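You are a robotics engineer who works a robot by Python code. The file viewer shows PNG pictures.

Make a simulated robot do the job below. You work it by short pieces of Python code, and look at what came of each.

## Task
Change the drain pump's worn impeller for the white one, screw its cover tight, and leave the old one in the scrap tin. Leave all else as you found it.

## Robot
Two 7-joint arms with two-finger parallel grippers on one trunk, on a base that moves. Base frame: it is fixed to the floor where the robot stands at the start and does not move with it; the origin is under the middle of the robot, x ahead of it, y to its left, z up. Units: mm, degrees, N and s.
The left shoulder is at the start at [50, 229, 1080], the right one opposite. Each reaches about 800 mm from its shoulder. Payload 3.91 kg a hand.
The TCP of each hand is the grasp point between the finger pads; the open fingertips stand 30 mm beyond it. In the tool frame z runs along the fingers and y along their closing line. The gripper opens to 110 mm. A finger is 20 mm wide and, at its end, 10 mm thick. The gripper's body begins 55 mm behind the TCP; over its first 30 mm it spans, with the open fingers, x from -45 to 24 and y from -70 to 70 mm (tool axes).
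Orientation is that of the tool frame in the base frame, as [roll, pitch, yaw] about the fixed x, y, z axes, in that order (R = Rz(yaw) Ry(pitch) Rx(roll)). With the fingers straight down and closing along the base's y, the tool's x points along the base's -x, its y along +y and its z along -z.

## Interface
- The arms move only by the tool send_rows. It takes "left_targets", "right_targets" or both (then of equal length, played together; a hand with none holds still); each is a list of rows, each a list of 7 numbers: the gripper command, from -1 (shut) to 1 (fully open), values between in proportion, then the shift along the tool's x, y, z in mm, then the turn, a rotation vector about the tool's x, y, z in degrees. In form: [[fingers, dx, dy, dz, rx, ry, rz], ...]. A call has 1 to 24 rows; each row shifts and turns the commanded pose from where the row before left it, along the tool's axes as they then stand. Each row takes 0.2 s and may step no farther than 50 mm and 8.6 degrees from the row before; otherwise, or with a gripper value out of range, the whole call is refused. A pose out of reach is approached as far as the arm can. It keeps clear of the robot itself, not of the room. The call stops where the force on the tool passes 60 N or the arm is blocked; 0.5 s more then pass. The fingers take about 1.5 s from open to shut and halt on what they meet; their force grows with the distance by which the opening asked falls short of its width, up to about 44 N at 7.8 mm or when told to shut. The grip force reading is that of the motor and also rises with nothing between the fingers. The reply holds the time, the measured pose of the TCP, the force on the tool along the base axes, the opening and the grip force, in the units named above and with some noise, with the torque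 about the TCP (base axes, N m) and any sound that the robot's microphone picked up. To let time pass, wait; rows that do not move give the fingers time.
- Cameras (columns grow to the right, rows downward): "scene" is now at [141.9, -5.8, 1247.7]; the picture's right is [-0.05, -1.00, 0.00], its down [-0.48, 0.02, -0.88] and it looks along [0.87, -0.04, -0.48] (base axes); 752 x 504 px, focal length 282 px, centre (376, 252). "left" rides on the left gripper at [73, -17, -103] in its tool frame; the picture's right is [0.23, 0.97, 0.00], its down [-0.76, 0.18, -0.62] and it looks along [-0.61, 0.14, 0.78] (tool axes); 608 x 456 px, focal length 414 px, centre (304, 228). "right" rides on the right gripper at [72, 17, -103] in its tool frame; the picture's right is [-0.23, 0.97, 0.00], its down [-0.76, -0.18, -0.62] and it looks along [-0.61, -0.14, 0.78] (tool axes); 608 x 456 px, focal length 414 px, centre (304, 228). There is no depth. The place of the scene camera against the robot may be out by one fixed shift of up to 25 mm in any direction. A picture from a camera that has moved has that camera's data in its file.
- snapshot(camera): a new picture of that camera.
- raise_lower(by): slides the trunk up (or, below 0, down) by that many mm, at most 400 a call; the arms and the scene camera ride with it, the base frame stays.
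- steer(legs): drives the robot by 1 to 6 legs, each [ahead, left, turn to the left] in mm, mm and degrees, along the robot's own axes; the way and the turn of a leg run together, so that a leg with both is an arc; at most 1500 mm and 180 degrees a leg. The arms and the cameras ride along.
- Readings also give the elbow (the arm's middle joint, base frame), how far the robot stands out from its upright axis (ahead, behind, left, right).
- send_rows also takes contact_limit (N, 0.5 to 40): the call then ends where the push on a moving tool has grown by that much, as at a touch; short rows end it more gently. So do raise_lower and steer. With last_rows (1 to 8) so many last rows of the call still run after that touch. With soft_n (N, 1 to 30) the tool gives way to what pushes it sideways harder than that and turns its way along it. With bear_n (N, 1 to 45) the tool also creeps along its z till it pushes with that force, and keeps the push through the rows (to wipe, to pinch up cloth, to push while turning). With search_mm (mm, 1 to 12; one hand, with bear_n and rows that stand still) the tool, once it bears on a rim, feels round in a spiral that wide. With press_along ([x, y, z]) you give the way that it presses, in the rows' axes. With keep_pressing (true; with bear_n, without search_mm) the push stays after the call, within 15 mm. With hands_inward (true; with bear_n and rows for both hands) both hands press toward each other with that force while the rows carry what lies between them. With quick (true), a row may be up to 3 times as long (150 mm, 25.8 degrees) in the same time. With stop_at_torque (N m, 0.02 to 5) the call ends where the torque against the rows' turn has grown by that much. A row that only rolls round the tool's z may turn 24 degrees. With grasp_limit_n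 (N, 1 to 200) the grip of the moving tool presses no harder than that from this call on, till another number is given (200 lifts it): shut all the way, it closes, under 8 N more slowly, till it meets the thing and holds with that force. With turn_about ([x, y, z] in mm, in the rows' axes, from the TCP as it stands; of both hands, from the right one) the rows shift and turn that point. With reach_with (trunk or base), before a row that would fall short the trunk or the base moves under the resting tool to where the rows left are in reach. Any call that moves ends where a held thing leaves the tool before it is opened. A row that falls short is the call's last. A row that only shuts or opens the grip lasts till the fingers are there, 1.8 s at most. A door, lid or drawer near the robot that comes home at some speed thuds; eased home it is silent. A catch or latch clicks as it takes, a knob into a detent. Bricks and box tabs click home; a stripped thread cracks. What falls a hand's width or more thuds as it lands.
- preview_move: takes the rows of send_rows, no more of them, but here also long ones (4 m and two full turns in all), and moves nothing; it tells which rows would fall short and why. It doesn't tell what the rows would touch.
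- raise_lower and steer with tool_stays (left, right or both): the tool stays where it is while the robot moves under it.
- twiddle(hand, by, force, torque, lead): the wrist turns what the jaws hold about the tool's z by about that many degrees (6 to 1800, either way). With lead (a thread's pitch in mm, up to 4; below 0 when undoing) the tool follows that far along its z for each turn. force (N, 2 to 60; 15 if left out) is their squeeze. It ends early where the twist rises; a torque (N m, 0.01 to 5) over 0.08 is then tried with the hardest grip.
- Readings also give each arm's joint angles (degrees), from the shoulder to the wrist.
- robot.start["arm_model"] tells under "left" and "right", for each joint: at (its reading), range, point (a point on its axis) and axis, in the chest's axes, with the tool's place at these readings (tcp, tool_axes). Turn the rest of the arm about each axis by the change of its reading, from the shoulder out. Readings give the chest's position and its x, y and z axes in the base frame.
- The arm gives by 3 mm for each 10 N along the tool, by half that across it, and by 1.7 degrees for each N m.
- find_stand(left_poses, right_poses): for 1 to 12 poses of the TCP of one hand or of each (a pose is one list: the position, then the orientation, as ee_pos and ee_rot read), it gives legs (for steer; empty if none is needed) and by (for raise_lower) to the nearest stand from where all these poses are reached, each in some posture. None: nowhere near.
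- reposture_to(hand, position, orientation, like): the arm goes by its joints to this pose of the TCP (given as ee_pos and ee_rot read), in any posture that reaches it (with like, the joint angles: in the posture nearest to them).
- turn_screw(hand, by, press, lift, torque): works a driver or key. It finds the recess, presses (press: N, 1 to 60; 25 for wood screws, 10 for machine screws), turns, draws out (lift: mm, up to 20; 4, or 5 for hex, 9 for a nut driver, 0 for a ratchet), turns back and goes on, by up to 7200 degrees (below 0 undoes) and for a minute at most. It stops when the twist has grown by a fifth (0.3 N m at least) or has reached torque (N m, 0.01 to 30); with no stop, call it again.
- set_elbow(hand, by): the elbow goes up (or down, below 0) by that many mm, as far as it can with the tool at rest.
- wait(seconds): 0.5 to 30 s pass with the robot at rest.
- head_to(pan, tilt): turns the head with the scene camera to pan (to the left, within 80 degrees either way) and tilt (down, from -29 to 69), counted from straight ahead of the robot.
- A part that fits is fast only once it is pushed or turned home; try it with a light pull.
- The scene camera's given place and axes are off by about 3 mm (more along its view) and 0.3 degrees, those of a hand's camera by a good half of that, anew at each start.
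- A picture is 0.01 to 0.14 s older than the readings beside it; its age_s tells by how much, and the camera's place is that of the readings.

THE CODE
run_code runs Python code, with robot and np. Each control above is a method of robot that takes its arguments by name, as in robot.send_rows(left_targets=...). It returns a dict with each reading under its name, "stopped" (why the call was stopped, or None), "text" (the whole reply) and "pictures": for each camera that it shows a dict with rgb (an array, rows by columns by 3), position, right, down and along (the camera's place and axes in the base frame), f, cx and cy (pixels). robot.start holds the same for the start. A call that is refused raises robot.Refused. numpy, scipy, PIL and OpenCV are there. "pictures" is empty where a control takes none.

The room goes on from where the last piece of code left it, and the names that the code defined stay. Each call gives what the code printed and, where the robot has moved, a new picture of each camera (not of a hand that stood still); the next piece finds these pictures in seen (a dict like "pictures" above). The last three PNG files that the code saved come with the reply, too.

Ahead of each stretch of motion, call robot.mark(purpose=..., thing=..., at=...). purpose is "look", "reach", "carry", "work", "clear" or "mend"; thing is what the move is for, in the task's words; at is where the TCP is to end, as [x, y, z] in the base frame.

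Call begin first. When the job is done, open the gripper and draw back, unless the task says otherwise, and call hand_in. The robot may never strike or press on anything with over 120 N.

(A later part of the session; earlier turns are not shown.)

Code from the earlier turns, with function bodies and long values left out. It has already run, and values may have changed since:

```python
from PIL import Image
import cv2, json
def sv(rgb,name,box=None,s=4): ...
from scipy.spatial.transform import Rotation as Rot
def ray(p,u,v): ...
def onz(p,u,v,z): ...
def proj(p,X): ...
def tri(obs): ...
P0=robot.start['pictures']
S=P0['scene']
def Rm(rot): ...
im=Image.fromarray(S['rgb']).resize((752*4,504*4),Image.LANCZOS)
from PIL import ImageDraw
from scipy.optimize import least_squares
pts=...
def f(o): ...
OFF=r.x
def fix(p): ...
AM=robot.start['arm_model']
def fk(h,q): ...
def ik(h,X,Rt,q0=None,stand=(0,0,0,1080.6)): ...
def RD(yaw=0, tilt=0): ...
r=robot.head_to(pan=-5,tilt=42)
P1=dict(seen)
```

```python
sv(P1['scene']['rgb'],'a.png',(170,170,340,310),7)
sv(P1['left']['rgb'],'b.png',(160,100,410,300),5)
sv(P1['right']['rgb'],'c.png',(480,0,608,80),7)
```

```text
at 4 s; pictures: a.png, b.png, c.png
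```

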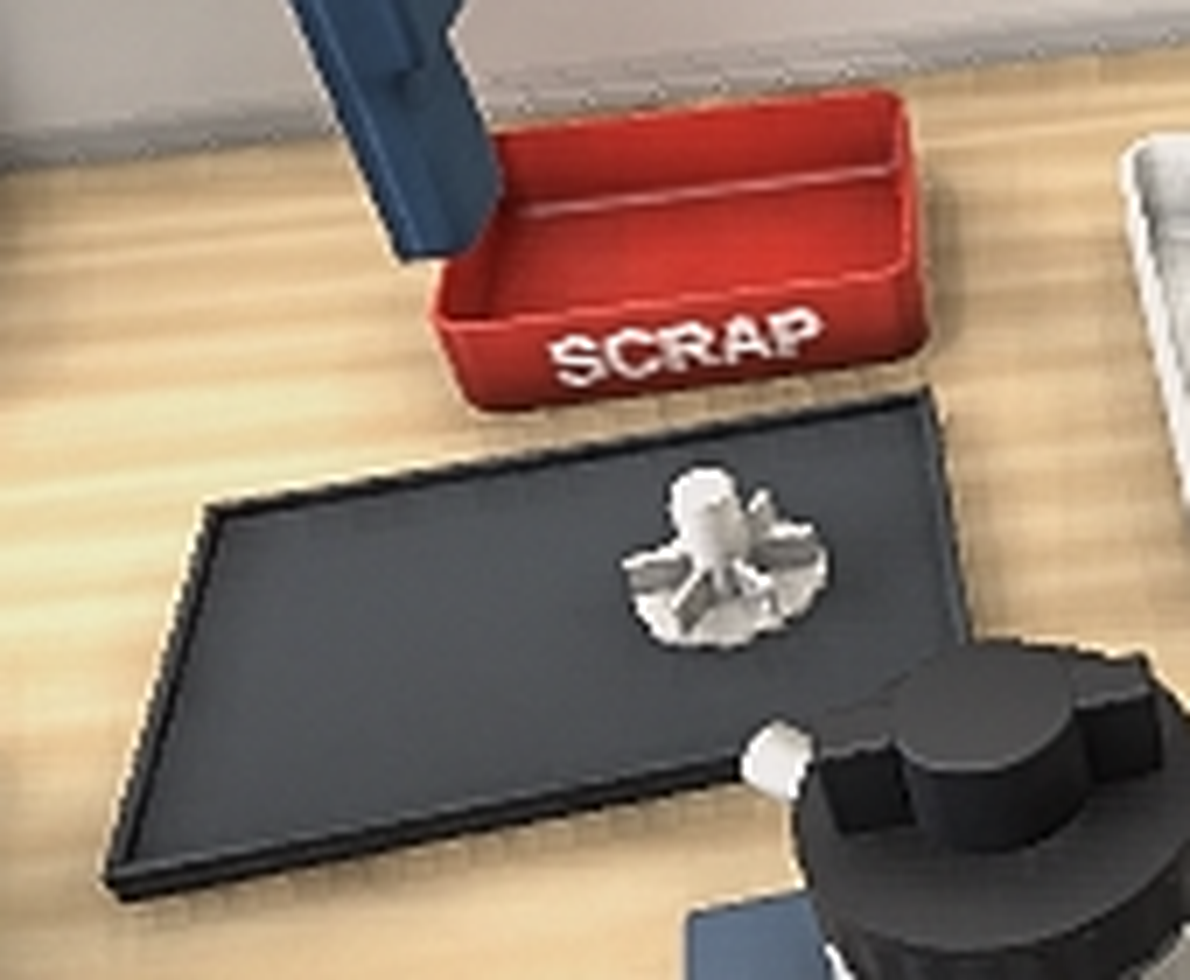

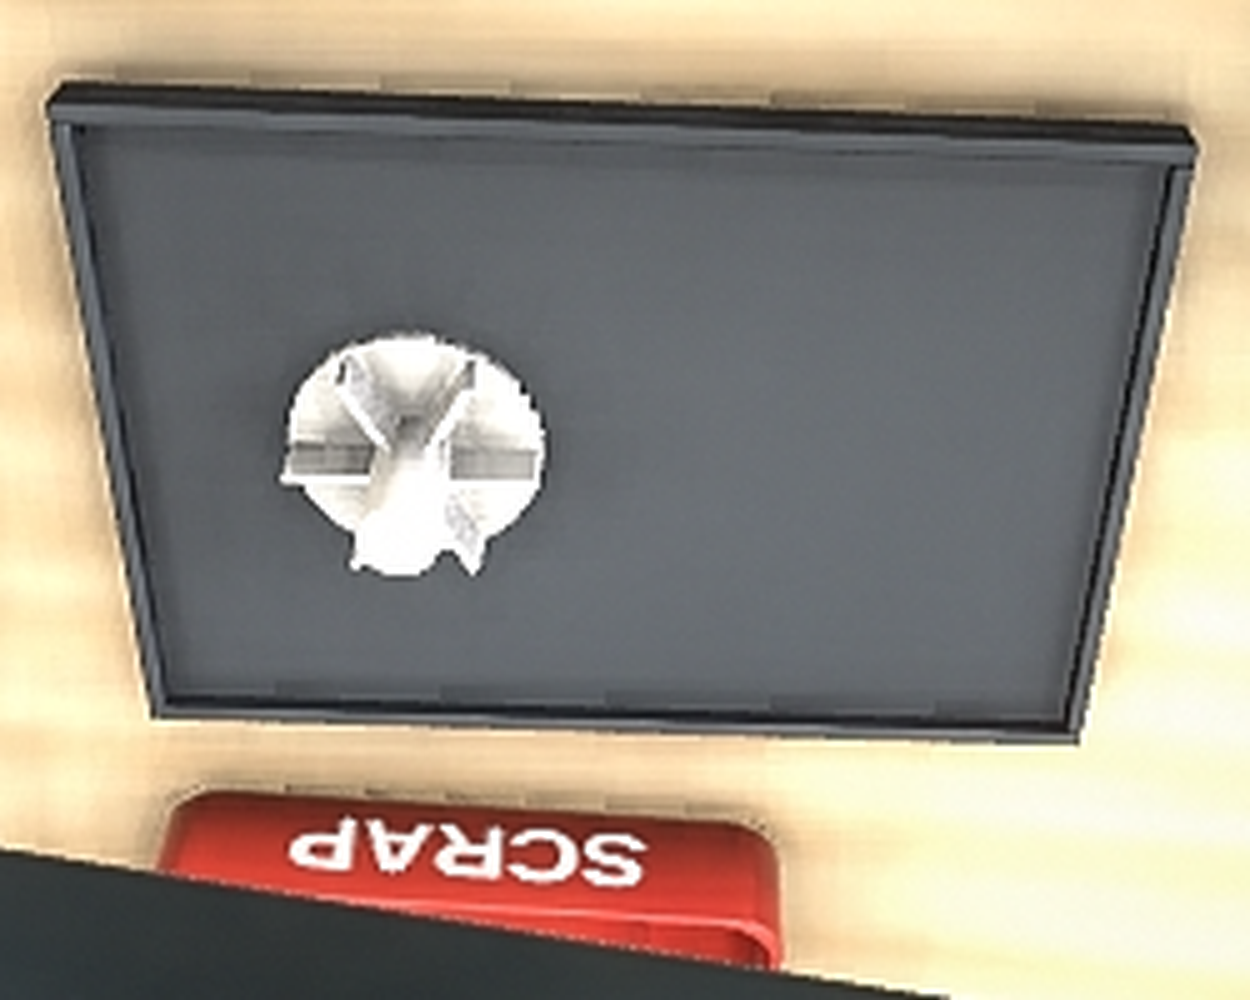

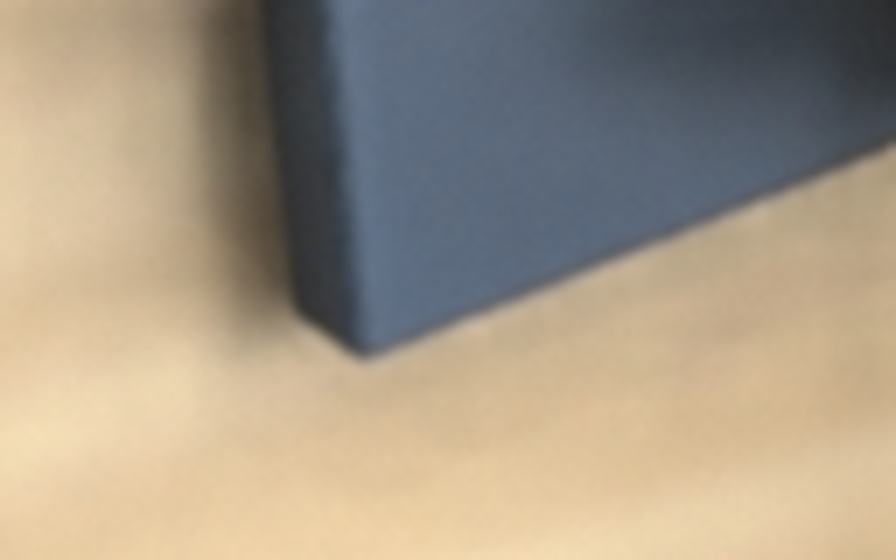

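```python
S1,L1,R1=P1['scene'],P1['left'],P1['right']
print('hand-hand plate corner',tri([(L1,180/4,204/4),(R1,480+365/7,360/7)]))
def adj(p,o,rv):
    q=dict(p);M=Rot.from_rotvec(np.radians(rv)).as_matrix()
    q['position']=np.array(p['position'])+o
    for k in('right','down','along'):q[k]=M@np.array(p[k])
    return q
s7=lambda u,v:(170+u/7,170+v/7); s6=lambda u,v:(240+u/6,220+v/6); l5=lambda u,v:(160+u/5,100+v/5); l4=lambda u,v:(u/4,v/4)
obs={
'plBR':[('S1',s6(737,367)),('L1',l4(180,204)),('R1',(480+365/7,360/7)),('S0',(280+684/6,190+428/6))],
'plBL':[('S1',s6(168,484)),('L1',l4(978,238)),('S0',(280+335/6,190+426/6))],
'plFRb':[('S1',s6(864,782)),('S0',(280+690/6,190+628/6)),('R0',(400+270/5,180+305/5))],
'plFLb':[('S1',s6(190,965)),('S0',(280+291/6,190+623/6)),('L0',(40+640/5,200+290/5))],
'matFL':[('S1',s7(104,878)),('L1',l5(1198,148)),('S0',(280+76/6,190+382/6))],
'matBL':[('S1',s7(207,507)),('L1',l5(1080,744)),('S0',(280+150/6,190+255/6))],
'matBR':[('S1',s7(930,387)),('L1',l5(152,717))],
'vaneL':[('S1',s7(622,563)),('L1',l5(541,482))],
'vaneR':[('S1',s7(812,528)),('L1',l5(280,481))],
'stem':[('S1',s7(703,490)),('L1',l5(400,543))],
}
base={'S0':S,'S1':S1,'L1':L1,'R1':R1,'L0':P0['left'],'R0':P0['right']}
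keys=list(obs)
def cams(x):
    c={}
    for k,p in base.items():
        if k[0]=='S':
            B=np.array([p['right'],p['down'],p['along']]).T
            c[k]=adj(p,x[0:3]+B@x[3:6],B@x[6:9])
        else:
            B=np.array([p['right'],p['down'],p['along']]).T;i=9 if k[0]=='L' else 15
            c[k]=adj(p,B@x[i:i+3],B@x[i+3:i+6])
    return c
def res(x):
    c=cams(x);out=[(x[0:3])/15,x[3:6]/3,x[6:9]/.3,x[9:12]/1.7,x[12:15]/.2,x[15:18]/1.7,x[18:21]/.2]
    for i,k in enumerate(keys):
        for n,u in obs[k]: out.append((proj(c[n],x[21+3*i:24+3*i])-u)/.6)
    for X,u in pts: out.append((proj(c['S0'],X)-u)/3)
    return np.concatenate(out)
x0=np.r_[OFF,np.zeros(18),np.concatenate([tri([(fix(base[n]) if n[0]=='S' else base[n],*u) for n,u in obs[k]])[0] for k in keys])]
rr=least_squares(res,x0);print(np.round(rr.x[:21],2),rr.cost)
for i,k in enumerate(keys):print(k,np.round(rr.x[21+3*i:24+3*i],1))
C=cams(rr.x);XC=rr.x[:21].copy()
print(np.round(rr.fun[21:-24],1))
```

```text
hand-hand plate corner (array([754.01230342, -77.27910301, 872.6053156 ]), [array([ 0. , -2.2]), array([0.2, 2.1])])
[ -8.55   2.13 -10.5   -1.49  -0.36  -0.69   0.25  -0.13   0.24   0.58
  -1.4   -0.32   0.12   0.02   0.09  -1.32   0.4    0.35  -0.06  -0.14
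  -0.  ] 5.716706740407921
plBR [754.  -78.5 869. ]
plBL [765.6  70.6 869.4]
plFRb [633.2 -68.3 856.2]
plFLb [645.1  79.2 855.1]
matFL [832.4 196.9 859.2]
matBL [970.  186.1 860. ]
matBR [954.8 -12.4 860.2]
vaneL [891.   77.2 870.1]
vaneR [888.8  28.1 870.1]
stem [892.1  52.3 886.9]
[-0.2 -0.8  0.  -0.1 -0.1 -0.1 -0.1  0.6  0.1 -0.1  0.1 -0.   0.1 -0.
 -0.2  0.4  0.1 -0.2 -0.2  0.2 -0.2 -0.1  0.   0.3 -0.2 -0.   0.4  0.3
  0.   0.1 -0.5 -0.5  0.4 -0.1  0.1 -0.1 -0.6 -0.2  0.  -0.1  0.  -0.
 -0.2  0.2 -0.1  0.1  0.3 -0.4  0.2 -0.2 -0.1  0.1 -0.1  0.1]
at 4 s; pictures: none, as the robot has not moved
```

```python
def circ_res(c,z,rad,ob):
    return [np.linalg.norm(onz(p,u[0],u[1],z)[:2]-c)-rad for p,u in ob]
boss=[(C['S1'],s6(*u)) for u in [(347,315),(500,298),(425,363),(380,354),(470,345),(420,249)]]+[(C['L1'],l4(*u)) for u in [(118,0),(200,80),(260,98),(330,70),(360,10)]]
rim=[(C['S1'],s6(*u)) for u in [(259,405),(615,370),(400,517),(330,503),(500,503),(570,460)]]+[(C['L1'],l4(*u)) for u in [(48,0),(155,120),(280,203),(380,218),(480,190),(560,115),(583,30)]]
rimb=[(C['S1'],s6(*u)) for u in [(305,530),(400,580),(500,565),(600,490)]]
def f(x): return circ_res(x[:2],x[2],x[3],boss)+circ_res(x[:2],x[4],x[5],rim)+circ_res(x[:2],x[6],x[5],rimb)
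r=least_squares(f,[700,0,965,15,950,35,935]);print(np.round(r.x,1),np.round(r.fun,1))
cv=r.x
print('pipe end L',tri([(C['S1'],*s6(232,335)),(C['L1'],*l4(760,265))]))
print('pipe R',tri([(C['S1'],*s6(768,400)),(C['S0'],280+678/6,190+389/6)]))
print('wing',onz(C['S1'],*s6(280,350),cv[2]),onz(C['S1'],*s6(570,293),cv[2]),onz(C['S1'],*s6(560,262),cv[2]))
def draw(p,circs,name,box,s,ptsl=()):
    im=Image.fromarray(p['rgb']).crop(box);im=im.resize((int(im.width*s),int(im.height*s)),Image.LANCZOS);d=ImageDraw.Draw(im)
    for (cx,cy,z,rad) in circs:
        for a in np.radians(np.arange(0,360,8)):
            u=(proj(p,[cx+rad*np.cos(a),cy+rad*np.sin(a),z])-box[:2])*s
            d.ellipse([u[0]-1.5,u[1]-1.5,u[0]+1.5,u[1]+1.5],fill='red')
    for X in ptsl:
        u=(proj(p,X)-box[:2])*s;d.ellipse([u[0]-3,u[1]-3,u[0]+3,u[1]+3],fill='lime')
    im.save(name)
cs=[(cv[0],cv[1],cv[2],cv[3]),(cv[0],cv[1],cv[4],cv[5]),(cv[0],cv[1],cv[6],cv[5])]
draw(C['S1'],cs,'a.png',(260,240,390,360),8)
draw(C['S0'],cs,'b.png',(320,215,410,300),10)
for z in (885,890): print('tin',z,[np.round(onz(C['S1'],*s7(u,v),z)) for u,v in [(432,322),(920,262),(903,88)]],onz(C['L1'],*l5(765,920),z))
print(onz(C['L1'],*l5(480,803),855))
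```

```text
[6.999e+02 8.000e-01 9.727e+02 1.550e+01 9.513e+02 3.620e+01 9.319e+02] [-0.5 -0.5  0.6 -0.7  0.1  0.6 -0.8  0.2  0.4  0.1  0.5  0.3 -0.2 -0.2
  0.   0.6  0.5  0.4 -0.3  0.7 -0.1 -0.8 -0.2 -0.4 -0.2  0.7 -0.2 -0.6]
pipe end L (array([752.15491501,  43.50087935, 927.0015475 ]), [array([-0.4,  0.4]), array([-1. ,  0.7])])
pipe R (array([693.643589  , -68.20703016, 923.05277146]), [array([ 0.1, -0.1]), array([-0.1,  0. ])])
wing [697.30441923  29.16506597 972.69965583] [692.67052042 -27.10642499 972.69965583] [702.04551871 -27.38369746 972.69965583]
tin 885 [array([1003.,  120.,  885.]), array([984., -19., 885.]), array([1096.,  -31.,  885.])] [995.90054654 117.04034516 885.        ]
tin 890 [array([994., 118., 890.]), array([976., -18., 890.]), array([1086.,  -30.,  890.])] [990.66672994 117.07391226 890.        ]
[987.26680691  53.78783797 855.        ]
at 4 s; pictures: a.png, b.png
```

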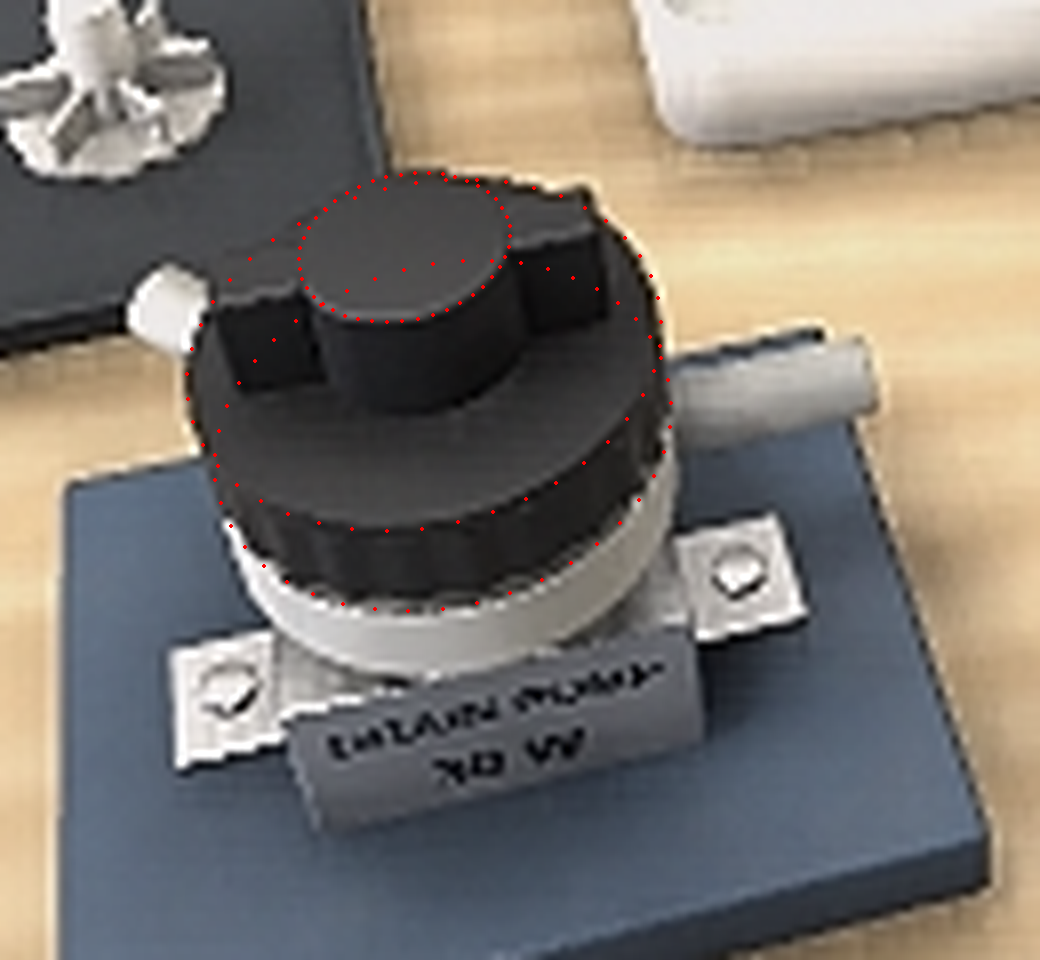

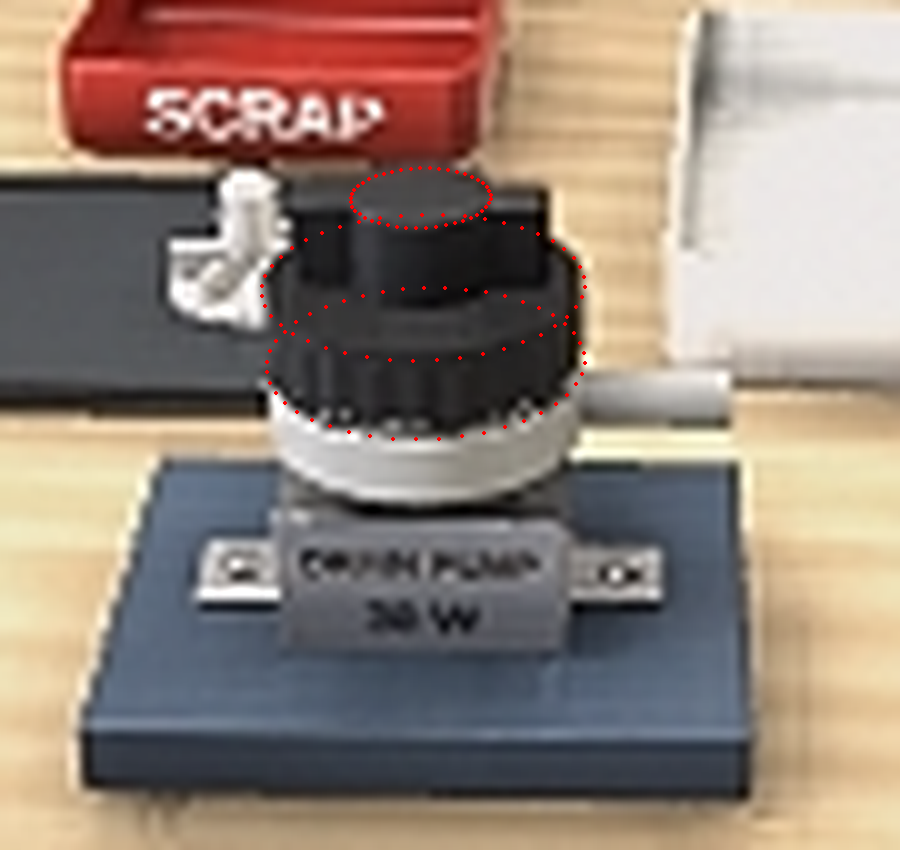

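```python
from scipy.interpolate import PchipInterpolator
LAST={'r':r}
def rd():
    return STATE
STATE=None
def keep(r):
    global STATE
    STATE=r;return r
def gcmd(w): return float(np.clip(w/55-1,-1,1))
def pose(h,s=None):
    s=s or STATE
    return np.array(s[h+'_ee_pos'],float),Rm(s[h+'_ee_rot'])
def to_rows(p,R,poses,grips):
    rows=[]
    for (X,Rt),g in zip(poses,grips):
        rows.append([float(g),*map(float,R.T@(X-p)),*map(float,np.degrees(Rot.from_matrix(R.T@Rt).as_rotvec()))]);p,R=X,Rt
    return rows
def curve(wps,ts,n,ease=True):
    # wps: rows of x,y,z,yaw,tilt,width
    f=PchipInterpolator(ts,np.array(wps,float));u=np.arange(1,n+1)/n
    if ease: u=u-ease*np.sin(2*np.pi*u)/(2*np.pi)*0.6
    return f(ts[0]+u*(ts[-1]-ts[0]))
def rows_of(h,W,start=None):
    p,R=start or pose(h)
    return to_rows(p,R,[(w[:3],RD(w[3],w[4])) for w in W],[gcmd(w[5]) if w[5]>0 else -1 for w in W])
def mx(rows):
    a=np.array(rows);return round(np.linalg.norm(a[:,1:4],axis=1).max(),1),round(np.linalg.norm(a[:,4:],axis=1).max(),1)
def show(r,hs=('left','right')):
    print('t',r['clock'],'stopped',r['stopped'])
    for h in hs: print(h,r[h+'_ee_pos'],r[h+'_ee_rot'],'F',r[h+'_wrist_force'],'T',r[h+'_wrist_torque'],'w',r[h+'_grip_width'],r[h+'_grip_force'],'q',r[h+'_joint angles'],'el',r[h+'_elbow'])
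    ex=[l for l in r['text'].split('\n') if not l.startswith(('left_','right_','clock','trunk travel','robot x','stands out','chest','head pan'))]
    if ex: print('\n'.join(ex))
STATE={'left_ee_pos':[746.1,115.3,1092.0],'left_ee_rot':[179.9,0,164.7],'right_ee_pos':[652.8,-222.8,1101.6],'right_ee_rot':[-180,0.1,164.8]}
PC=np.array([699.9,0.8])
W=curve([[652.8,-222.8,1101.6,-15.2,0,110],[680,-90,1070,-130,0,105],[PC[0],PC[1],1025,-250,0,100]],[0,.5,1],12,ease=0)
rows=rows_of('right',W);print(mx(rows))
WL=curve([[746.1,115.3,1092,-15.3,0,110],[745,250,1075,-15.3,0,60]],[0,1],4)
WL=np.vstack([WL]+[WL[-1:]]*8)
print(robot.preview_move(right_targets=rows,left_targets=rows_of('left',WL))['text'])
stand=(335.6,47.6,-15.2,1080)
print(ik('right',[700,1,966],RD(0),stand=stand))
```

```text
(np.float64(26.0), np.float64(20.4))
every row is in reach
(array([  96.,    7.,  -82.,   99.,  -83.,   97., -102.]), np.float64(0.0), array([ 616., -285., 1115.]))
at 4 s; pictures: scene
```

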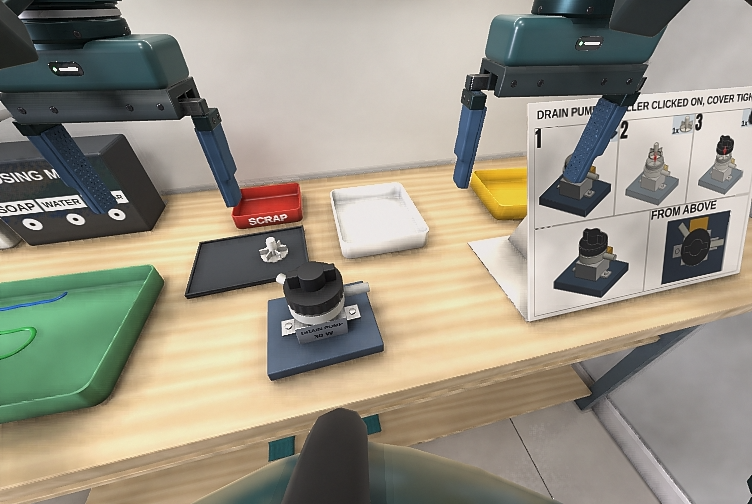

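```python
W=curve([[652.8,-222.8,1101.6,-15.2,0,110],[683,-85,1068,-117,0,105],[PC[0],PC[1],1025,-219,0,100]],[0,.5,1],24,ease=0)
rows=rows_of('right',W);print(mx(rows))
WL=curve([[746.1,115.3,1092,-15.3,0,110],[745,250,1075,-15.3,0,50]],[0,1],10)
WL=np.vstack([WL]+[WL[-1:]]*14)
robot.mark(purpose="reach",thing="drain pump's cover",at=[700,1,1025])
r=keep(robot.send_rows(right_targets=rows,left_targets=rows_of('left',WL)));show(r)
```

```text
(np.float64(14.1), np.float64(8.5))
t 8.9 stopped None
left [747.1, 248.7, 1074.0] [-179.8, 0.3, 164.9] F [0.3, -0.1, 1.0] T [0.01, 0.0, 0.02] w 49.8 0.0 q [117.2, 69.1, -84.2, 117.0, -65.8, 112.4, -126.7] el [627.8, 499.7, 1141.0]
right [699.9, 2.0, 1025.0] [179.7, 0.1, -38.9] F [0.5, -0.2, 1.0] T [0.03, 0.0, -0.01] w 99.9 0.0 q [137.5, 1.5, -115.9, 94.8, -40.7, 70.4, 96.3] el [534.1, -234.1, 1300.8]
left joints allow a turn about the tool's z of: [40.0, -300.0]
right joints allow a turn about the tool's z of: [100.0, -290.0]
at 9 s; pictures: scene, right, left
```

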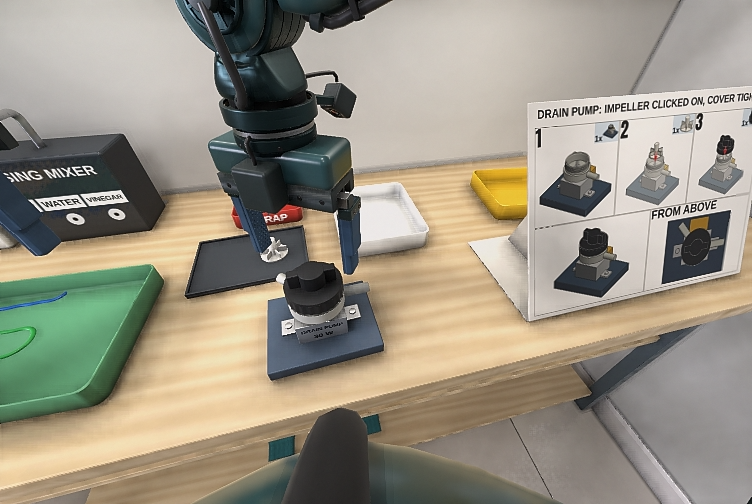

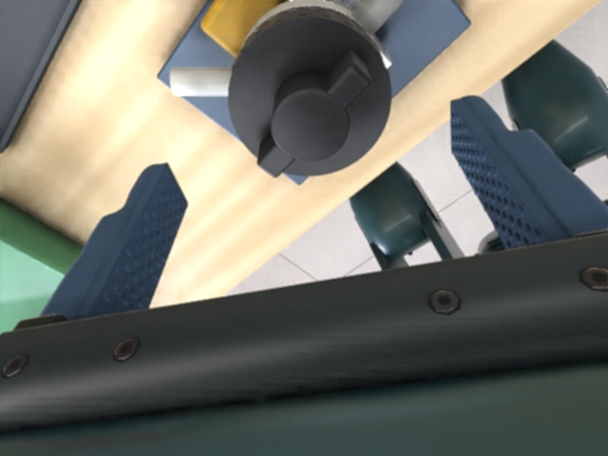

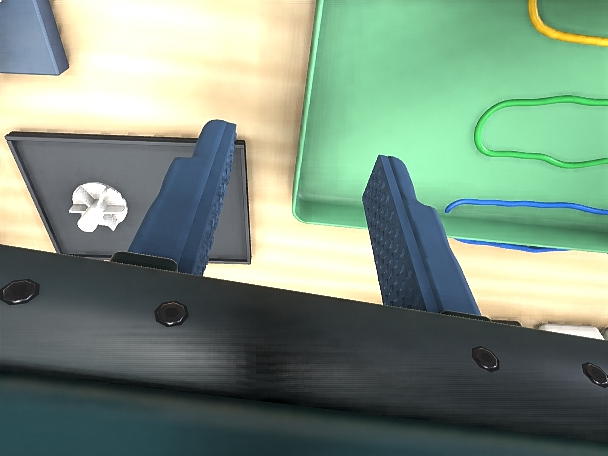

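```python
P2=dict(seen)
def cal(p,k,x=None):
    x=XC if x is None else x
    B=np.array([p['right'],p['down'],p['along']]).T
    if k[0] in 'Ss': return adj(p,x[0:3]+B@x[3:6],B@x[6:9])
    i=9 if k[0] in 'Ll' else 15
    return adj(p,B@x[i:i+3],B@x[i+3:i+6])
draw(cal(P2['right'],'R'),cs,'a.png',(140,0,480,200),4)
sv(P2['scene']['rgb'],'b.png',(520,80,752,230),5)
sv(P2['left']['rgb'],'c.png',(0,0,260,280),4)
```

```text
at 9 s; pictures: a.png, b.png, c.png
```

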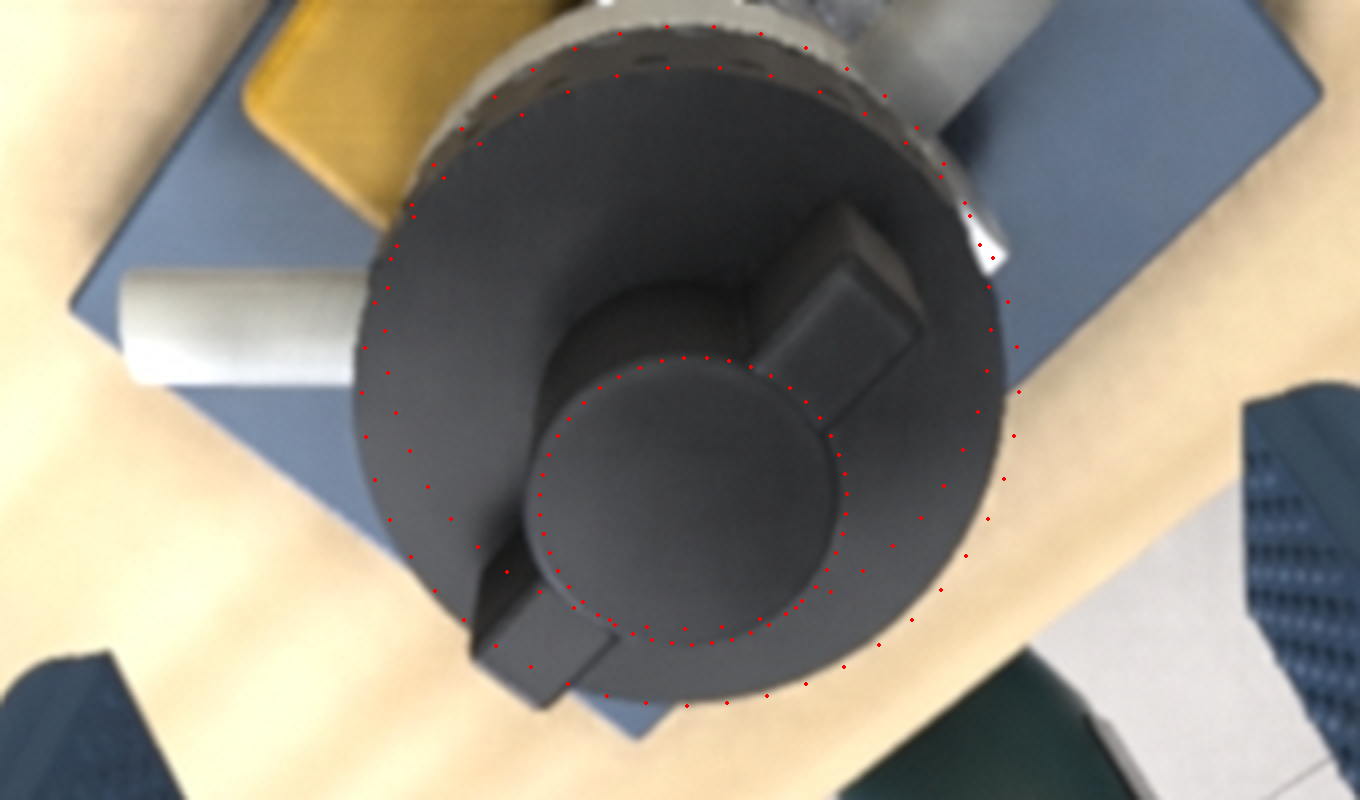

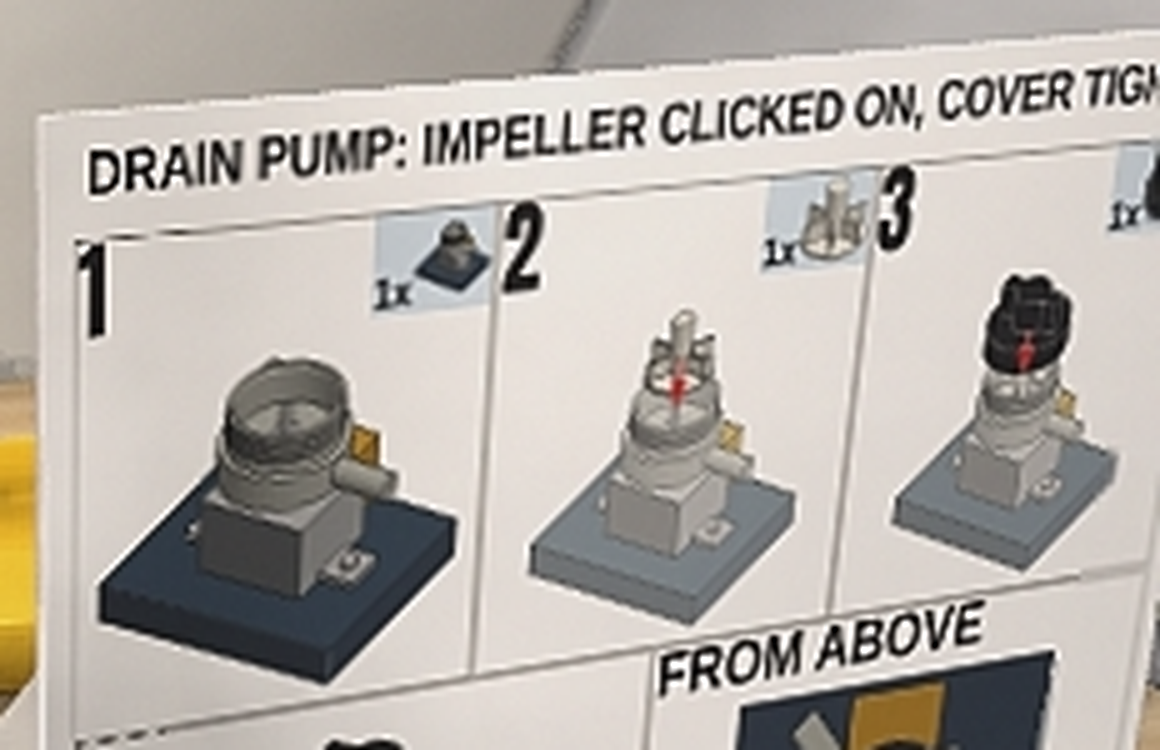

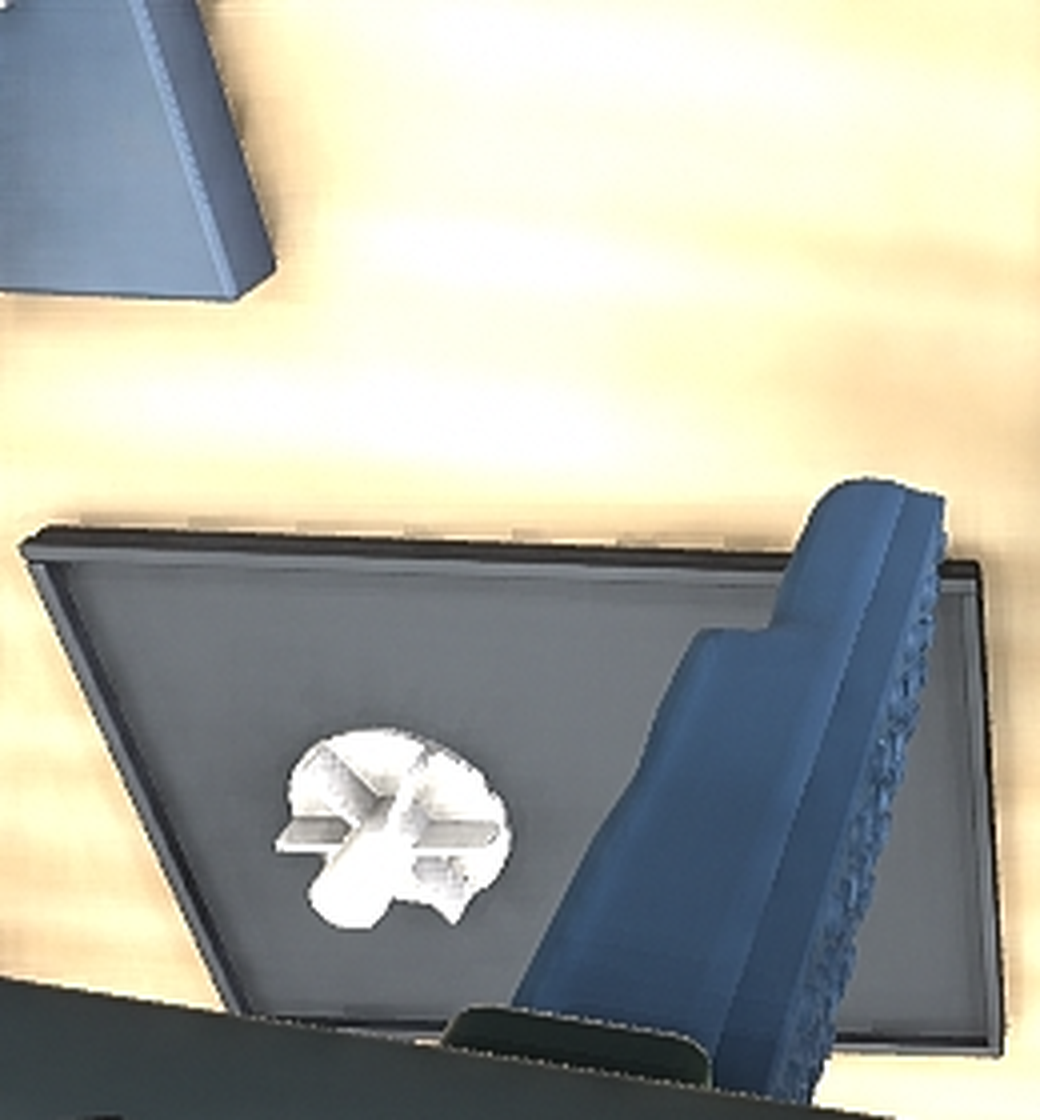

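```python
r4=lambda u,v:(140+u/4,v/4)
for nm,p in (('raw',P2['right']),('cal',cal(P2['right'],'R'))):
    b=[(p,r4(*u)) for u in [(525,500),(560,405),(690,353),(840,495),(800,605),(690,643),(760,373),(575,605)]]
    m=[(p,r4(*u)) for u in [(353,390),(1005,390),(680,703),(900,615),(430,585),(680,70),(480,138),(870,122),(980,510)]]
    q=least_squares(lambda x:circ_res(x[:2],972.7,x[2],b),[700,0,15]);print(nm,'boss',np.round(q.x,2))
    q=least_squares(lambda x:circ_res(x[:2],951.3,x[2],m),[700,0,35]);print(nm,'rim',np.round(q.x,2))
    t,R=pose('right')
    for u in [r4(110,651),(187,204),r4(1243,403),r4(1248,612)]:
        o,dd=ray(p,*u);o=R.T@(o-t);dd=R.T@dd;print('   ',np.round(o+dd*(30-o[2])/dd[2],1))
```

```text
raw boss [ 6.9991e+02 -3.6000e-01  1.5870e+01]
raw rim [ 7.000e+02 -4.800e-01  3.588e+01]
    [  9.9 -50.8  30. ]
    [ -9.1 -51.3  30. ]
    [10.4 50.8 30. ]
    [-9.6 51.  30. ]
cal boss [700.84   1.28  15.88]
cal rim [700.95   1.21  35.89]
    [  9.6 -52.7  30. ]
    [ -9.3 -53.2  30. ]
    [10.1 49.  30. ]
    [-9.9 49.2 30. ]
at 9 s; pictures: none, as the robot has not moved
```

```python
PC=np.array([700.1,-0.2])
t,R=pose('right')
W=curve([[*t,-218.9,0,100],[PC[0],PC[1],1000,-240,0,96],[PC[0],PC[1],966.5,-270,0,88]],[0,.42,1],8,ease=0)
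rows=rows_of('right',W);print(mx(rows))
rows+=[[gcmd(88),0,0,0,0,0,0],[-1,0,0,0,0,0,0],[-1,0,0,0,0,0,0],[-1,0,0,0,0,0,0]]
robot.mark(purpose="reach",thing="drain pump's cover",at=[700,0,966.5])
r=keep(robot.send_rows(right_targets=rows));show(r,['right'])
```

```text
(np.float64(7.6), np.float64(6.5))
t 12.0 stopped None
right [699.9, -0.8, 966.7] [-179.8, -0.1, -90.1] F [0.6, -0.5, -0.1] T [-0.02, 0.01, 0.01] w 70.8 43.8 q [141.8, -5.9, -128.5, 99.2, -31.9, 55.3, 140.8] el [530.0, -193.2, 1312.5]
right joints allow a turn about the tool's z of: [50.0, -340.0]
at 12 s; pictures: scene, right
```

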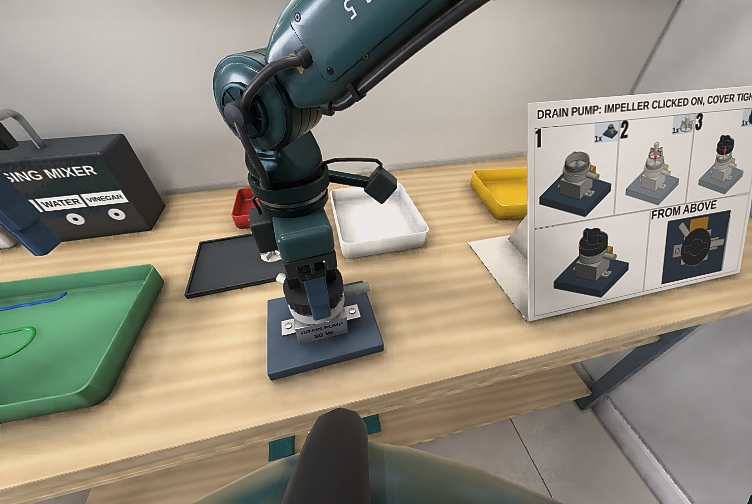

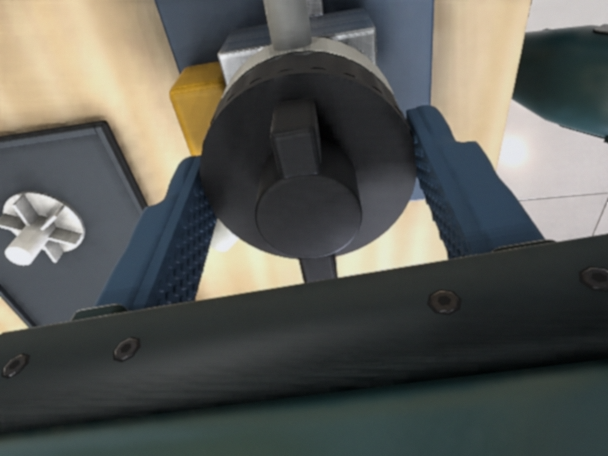

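```python
P3=dict(seen)
robot.mark(purpose="work",thing="drain pump's cover",at=[700,0,967])
r=keep(robot.send_rows(right_targets=[[-1,0,0,0,0,0,-4]]*4,stop_at_torque=2.0));show(r,['right'])
p=r['pictures']
a=Image.fromarray(P3['scene']['rgb']).crop((250,240,400,390)).resize((750,750),Image.LANCZOS)
b=Image.fromarray(p['scene']['rgb']).crop((250,240,400,390)).resize((750,750),Image.LANCZOS)
im=Image.new('RGB',(1500,750));im.paste(a,(0,0));im.paste(b,(750,0));im.save('a.png')
```

```text
t 13.1 stopped None
right [700.1, -0.7, 966.9] [-179.7, 0.0, -74.6] F [-1.2, -2.4, 0.6] T [0.01, -0.02, -0.21] w 70.8 44.2 q [139.3, -4.0, -125.9, 99.1, -36.3, 57.2, 128.6] el [533.8, -205.1, 1306.2]
right joints allow a turn about the tool's z of: [60.0, -320.0]
Traceback (most recent call last):
  File "code19", line 7, in <module>
    b=Image.fromarray(p['scene']['rgb']).crop((250,240,400,390)).resize((750,750),Image.LANCZOS)
                      ~^^^^^^^^^
KeyError: 'scene'
at 13 s; pictures: scene, right
```

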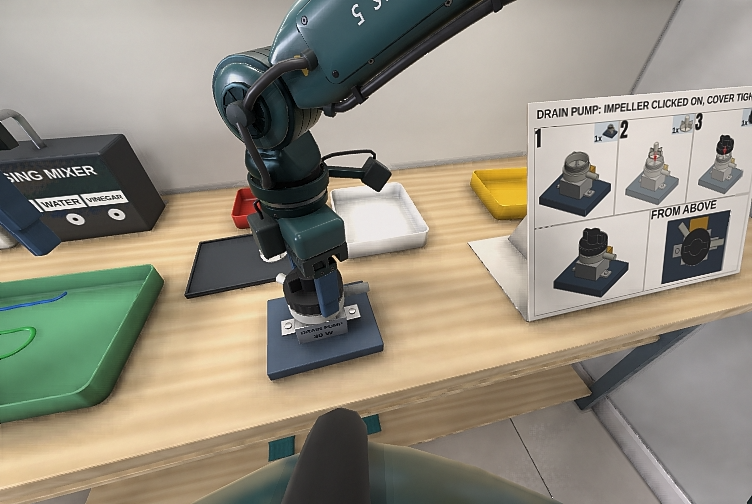

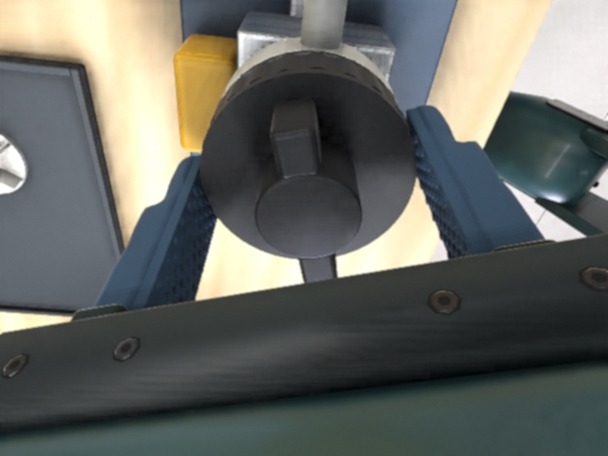

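```python
robot.mark(purpose="work",thing="drain pump's cover",at=[700,0,970])
try:
    r=robot.send_rows(right_targets=[[-1,0,0,-0.16,0,0,-17]]*18,stop_at_torque=1.5)
except robot.Refused as e:
    print(e)
    rows=([[-1,0,0,-0.9,0,0,-8.4]]+[[-1,0,0,0,0,0,-18.7]]*5)*3
    r=robot.send_rows(right_targets=rows,stop_at_torque=1.5)
keep(r);show(r,['right'])
```

```text
t 17.2 stopped None
right [699.5, -1.3, 971.0] [-179.7, 0.1, -127.8] F [-4.6, 0.8, 0.3] T [-0.23, -0.01, -0.06] w 70.8 43.4 q [103.5, 7.8, -89.3, 99.1, -76.6, 90.5, -156.0] el [610.3, -284.8, 1154.6]
right joints allow a turn about the tool's z of: [360.0, -10.0]
at 17 s; pictures: scene, right
```

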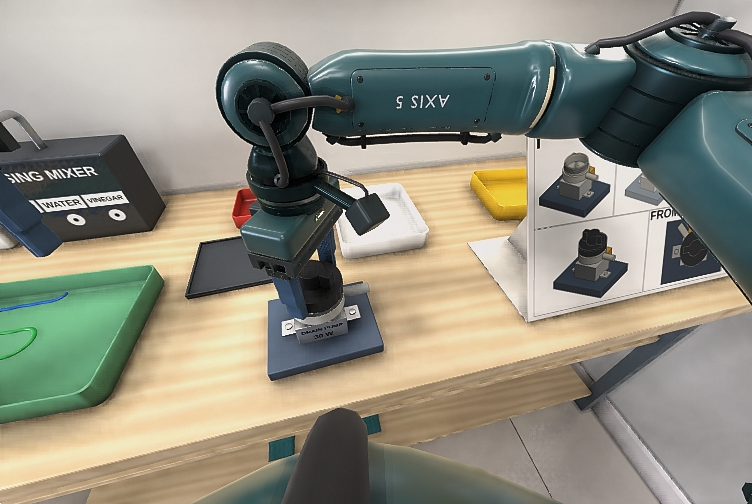

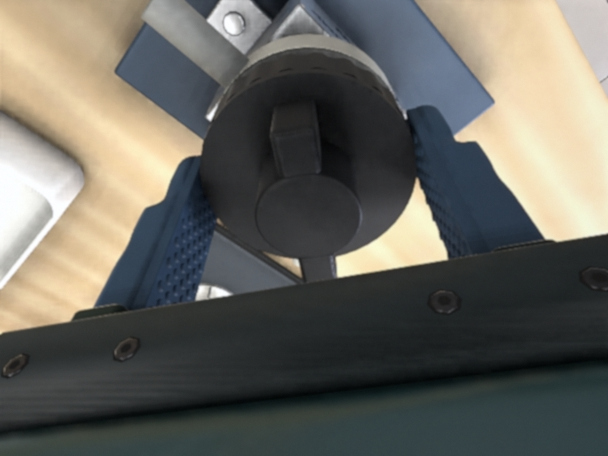

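```python
robot.mark(purpose="work",thing="drain pump's cover",at=[700,-1,977])
r=keep(robot.send_rows(right_targets=[[-1,0,0,-1.5,0,0,0]]*4,contact_limit=6));show(r,['right'])
```

```text
t 18.4 stopped stopped in row 4 (right hand): the force on the tool changed by as much as was asked; the commanded pose now lies on the row's line, as far along as the tool got
right [699.4, -1.4, 971.0] [-179.6, 0.2, -127.9] F [-1.6, 1.1, -0.5] T [-0.14, -0.03, 0.01] w 70.8 44.3 q [103.5, 8.0, -89.3, 99.4, -76.8, 90.3, -155.8] el [611.1, -286.6, 1152.5]
right joints allow a turn about the tool's z of: [360.0, -10.0]
stopped in row 4 (right hand): the force on the tool changed by as much as was asked; the commanded pose now lies on the row's line, as far along as the tool got
at 18 s; pictures: scene
```

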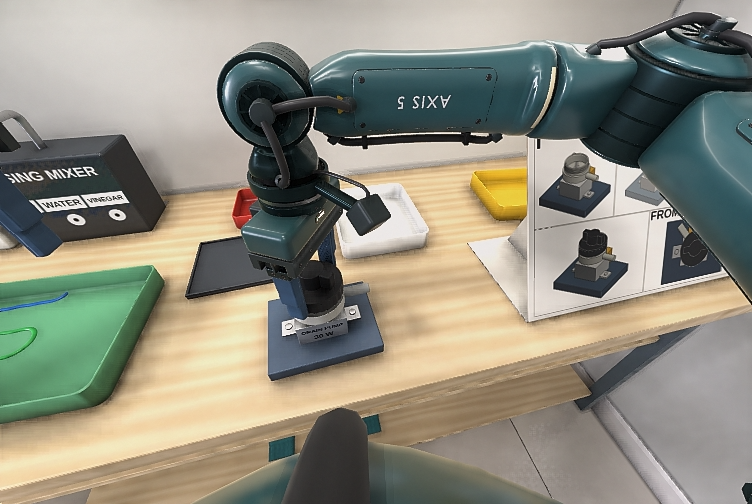

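```python
robot.mark(purpose="work",thing="drain pump's cover",at=[700,0,974])
g=gcmd(86)
r=keep(robot.send_rows(right_targets=[[g,0,0,0,0,0,0]]+[[g,0,0,0,0,0,23]]*14));show(r,['right'])
t,R=pose('right');yaw=r['right_ee_rot'][2]-180
rows=rows_of('right',[[PC[0],PC[1]-.3,971,yaw,0,86]]);print(np.round(rows,2))
if np.linalg.norm(rows[0][1:4])<0.8: rows=[]
r=keep(robot.send_rows(right_targets=rows+[[-1,0,0,0,0,0,0]]*2));show(r,['right'])
r=keep(robot.send_rows(right_targets=[[-1,0,0,-0.6,0,0,-17]]*3+[[-1,0,0,-0.23,0,0,-17]]*4,stop_at_torque=1.5));show(r,['right'])
```

```text
t 22.1 stopped None
right [699.2, -1.3, 971.2] [-179.7, 0.1, -90.3] F [0.8, 0.1, -0.4] T [0.0, 0.0, 0.05] w 85.7 0.1 q [140.0, -4.0, -126.0, 99.3, -35.8, 57.1, 144.1] el [531.0, -203.6, 1310.2]
right joints allow a turn about the tool's z of: [50.0, -340.0]
[[ 0.56 -0.8  -0.89  0.21 -0.3   0.1  -0.  ]]
t 23.2 stopped None
right [701.2, 1.8, 969.6] [180.0, 0.2, -90.1] F [-0.2, 0.3, -0.5] T [0.02, 0.02, 0.01] w 70.7 44.3 q [139.6, -4.1, -125.9, 98.8, -35.6, 57.5, 143.8] el [533.6, -201.4, 1306.3]
right joints allow a turn about the tool's z of: [50.0, -340.0]
t 25.0 stopped None
right [700.0, -0.4, 971.6] [-179.9, 0.2, 28.9] F [-4.2, -1.5, -2.7] T [0.08, 0.03, 0.0] w 70.6 43.7 q [121.4, 5.2, -107.3, 98.9, -59.7, 73.5, 40.1] el [578.3, -264.1, 1237.6]
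right joints allow a turn about the tool's z of: [160.0, -220.0]
at 25 s; pictures: scene, right
```

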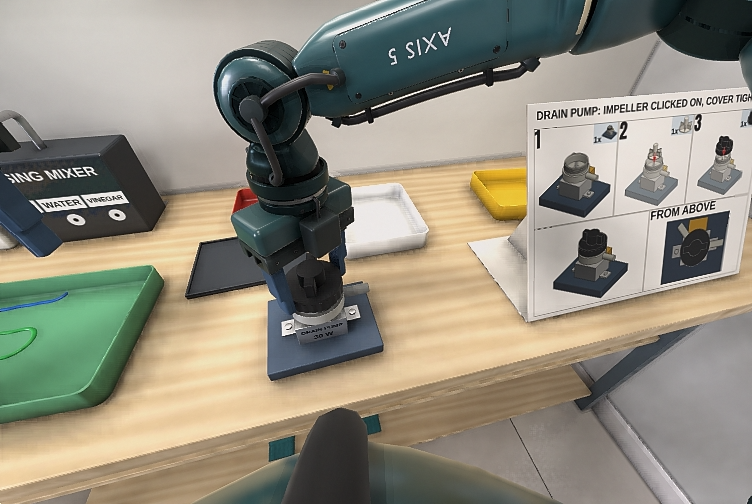

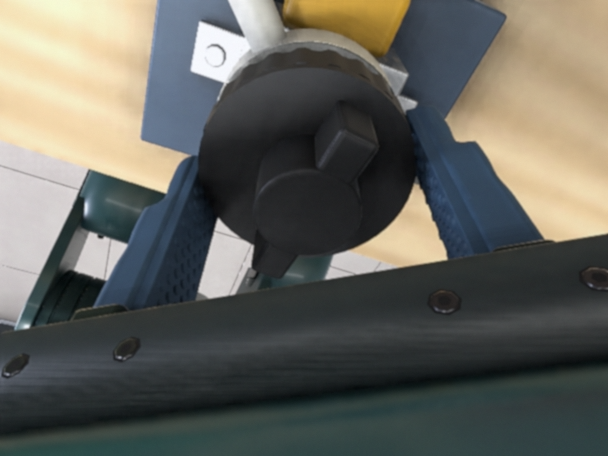

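```python
def shift(A,B,box):
    a=cv2.cvtColor(A['rgb'],cv2.COLOR_RGB2GRAY).astype(np.float32);b=cv2.cvtColor(B['rgb'],cv2.COLOR_RGB2GRAY).astype(np.float32)
    x0,y0,x1,y1=box;m=np.eye(2,3,dtype=np.float32);m[0,2]=x0;m[1,2]=y0
    try:
        cc,m=cv2.findTransformECC(cv2.GaussianBlur(a,(0,0),1)[y0:y1,x0:x1].copy(),cv2.GaussianBlur(b,(0,0),1),m,cv2.MOTION_TRANSLATION,(3,100,1e-5),None,1)
    except Exception as e: return None
    return np.round([m[0,2]-x0,m[1,2]-y0,cc],2)
for nm,box in dict(plateL=(258,350,300,388),plateR=(360,330,395,365),green=(120,255,175,300),card=(515,270,570,330)).items(): print(nm,shift(P1['scene'],seen['scene'],box))
print(r['chest position'],r['robot x, y, heading'],seen['scene']['position'])
robot.mark(purpose="work",thing="drain pump's cover",at=[700,0,975])
r=keep(robot.send_rows(right_targets=[[-1,0,0,-0.33,0,0,-17]]*6,stop_at_torque=1.5));show(r,['right'])
print(r['chest position'],r['robot x, y, heading'])
```

```text
plateL [0.13 0.14 1.  ]
plateR [-0.24  0.24  1.  ]
green [0.43 0.39 1.  ]
card [-0.59  0.3   0.98]
[335.6, 48.1, 1081.5] [337.1, 52.5, -15.4] [ 459.5    4.9 1223.9]
t 26.6 stopped None
right [700.0, -0.2, 973.4] [-179.9, 0.2, 130.8] F [-1.3, -2.9, -4.8] T [-0.03, 0.02, -0.03] w 70.6 44.1 q [110.5, 7.4, -96.0, 98.7, -70.5, 84.2, -56.9] el [599.9, -280.4, 1187.9]
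right joints allow a turn about the tool's z of: [270.0, -110.0]
[336.1, 47.9, 1081.5] [337.1, 52.5, -15.4]
at 27 s; pictures: scene, right
```

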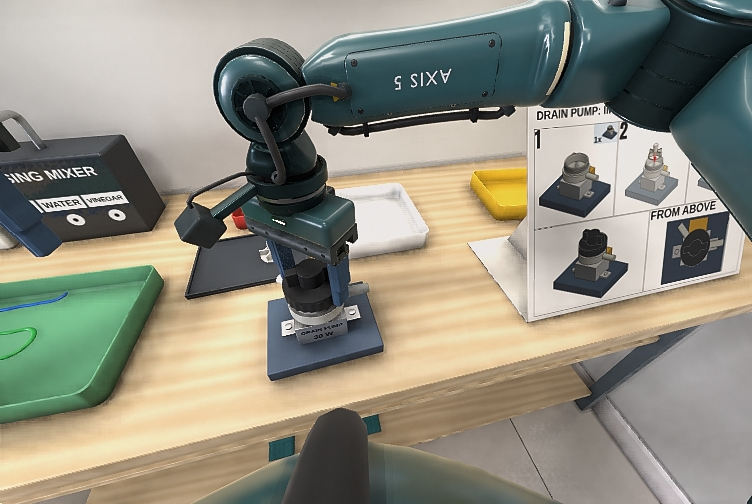

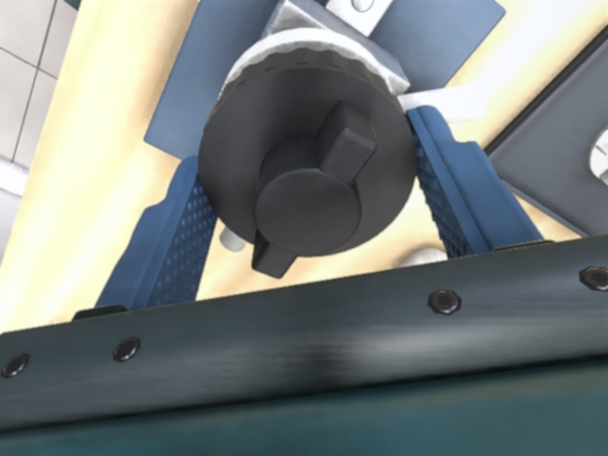

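```python
robot.mark(purpose="work",thing="drain pump's cover",at=[700,0,976])
r=keep(robot.send_rows(right_targets=[[-1,0,0,-0.28,0,0,-17]]*6,stop_at_torque=1.5));show(r,['right'])
```

```text
t 28.2 stopped None
right [700.4, 0.7, 973.5] [-179.9, 0.0, -127.1] F [2.5, 2.9, -5.9] T [0.0, 0.0, -0.07] w 70.6 44.0 q [102.2, 7.6, -87.2, 98.7, -77.5, 92.4, -156.6] el [610.4, -285.6, 1147.6]
right joints allow a turn about the tool's z of: [360.0, -10.0]
at 28 s; pictures: scene, right
```

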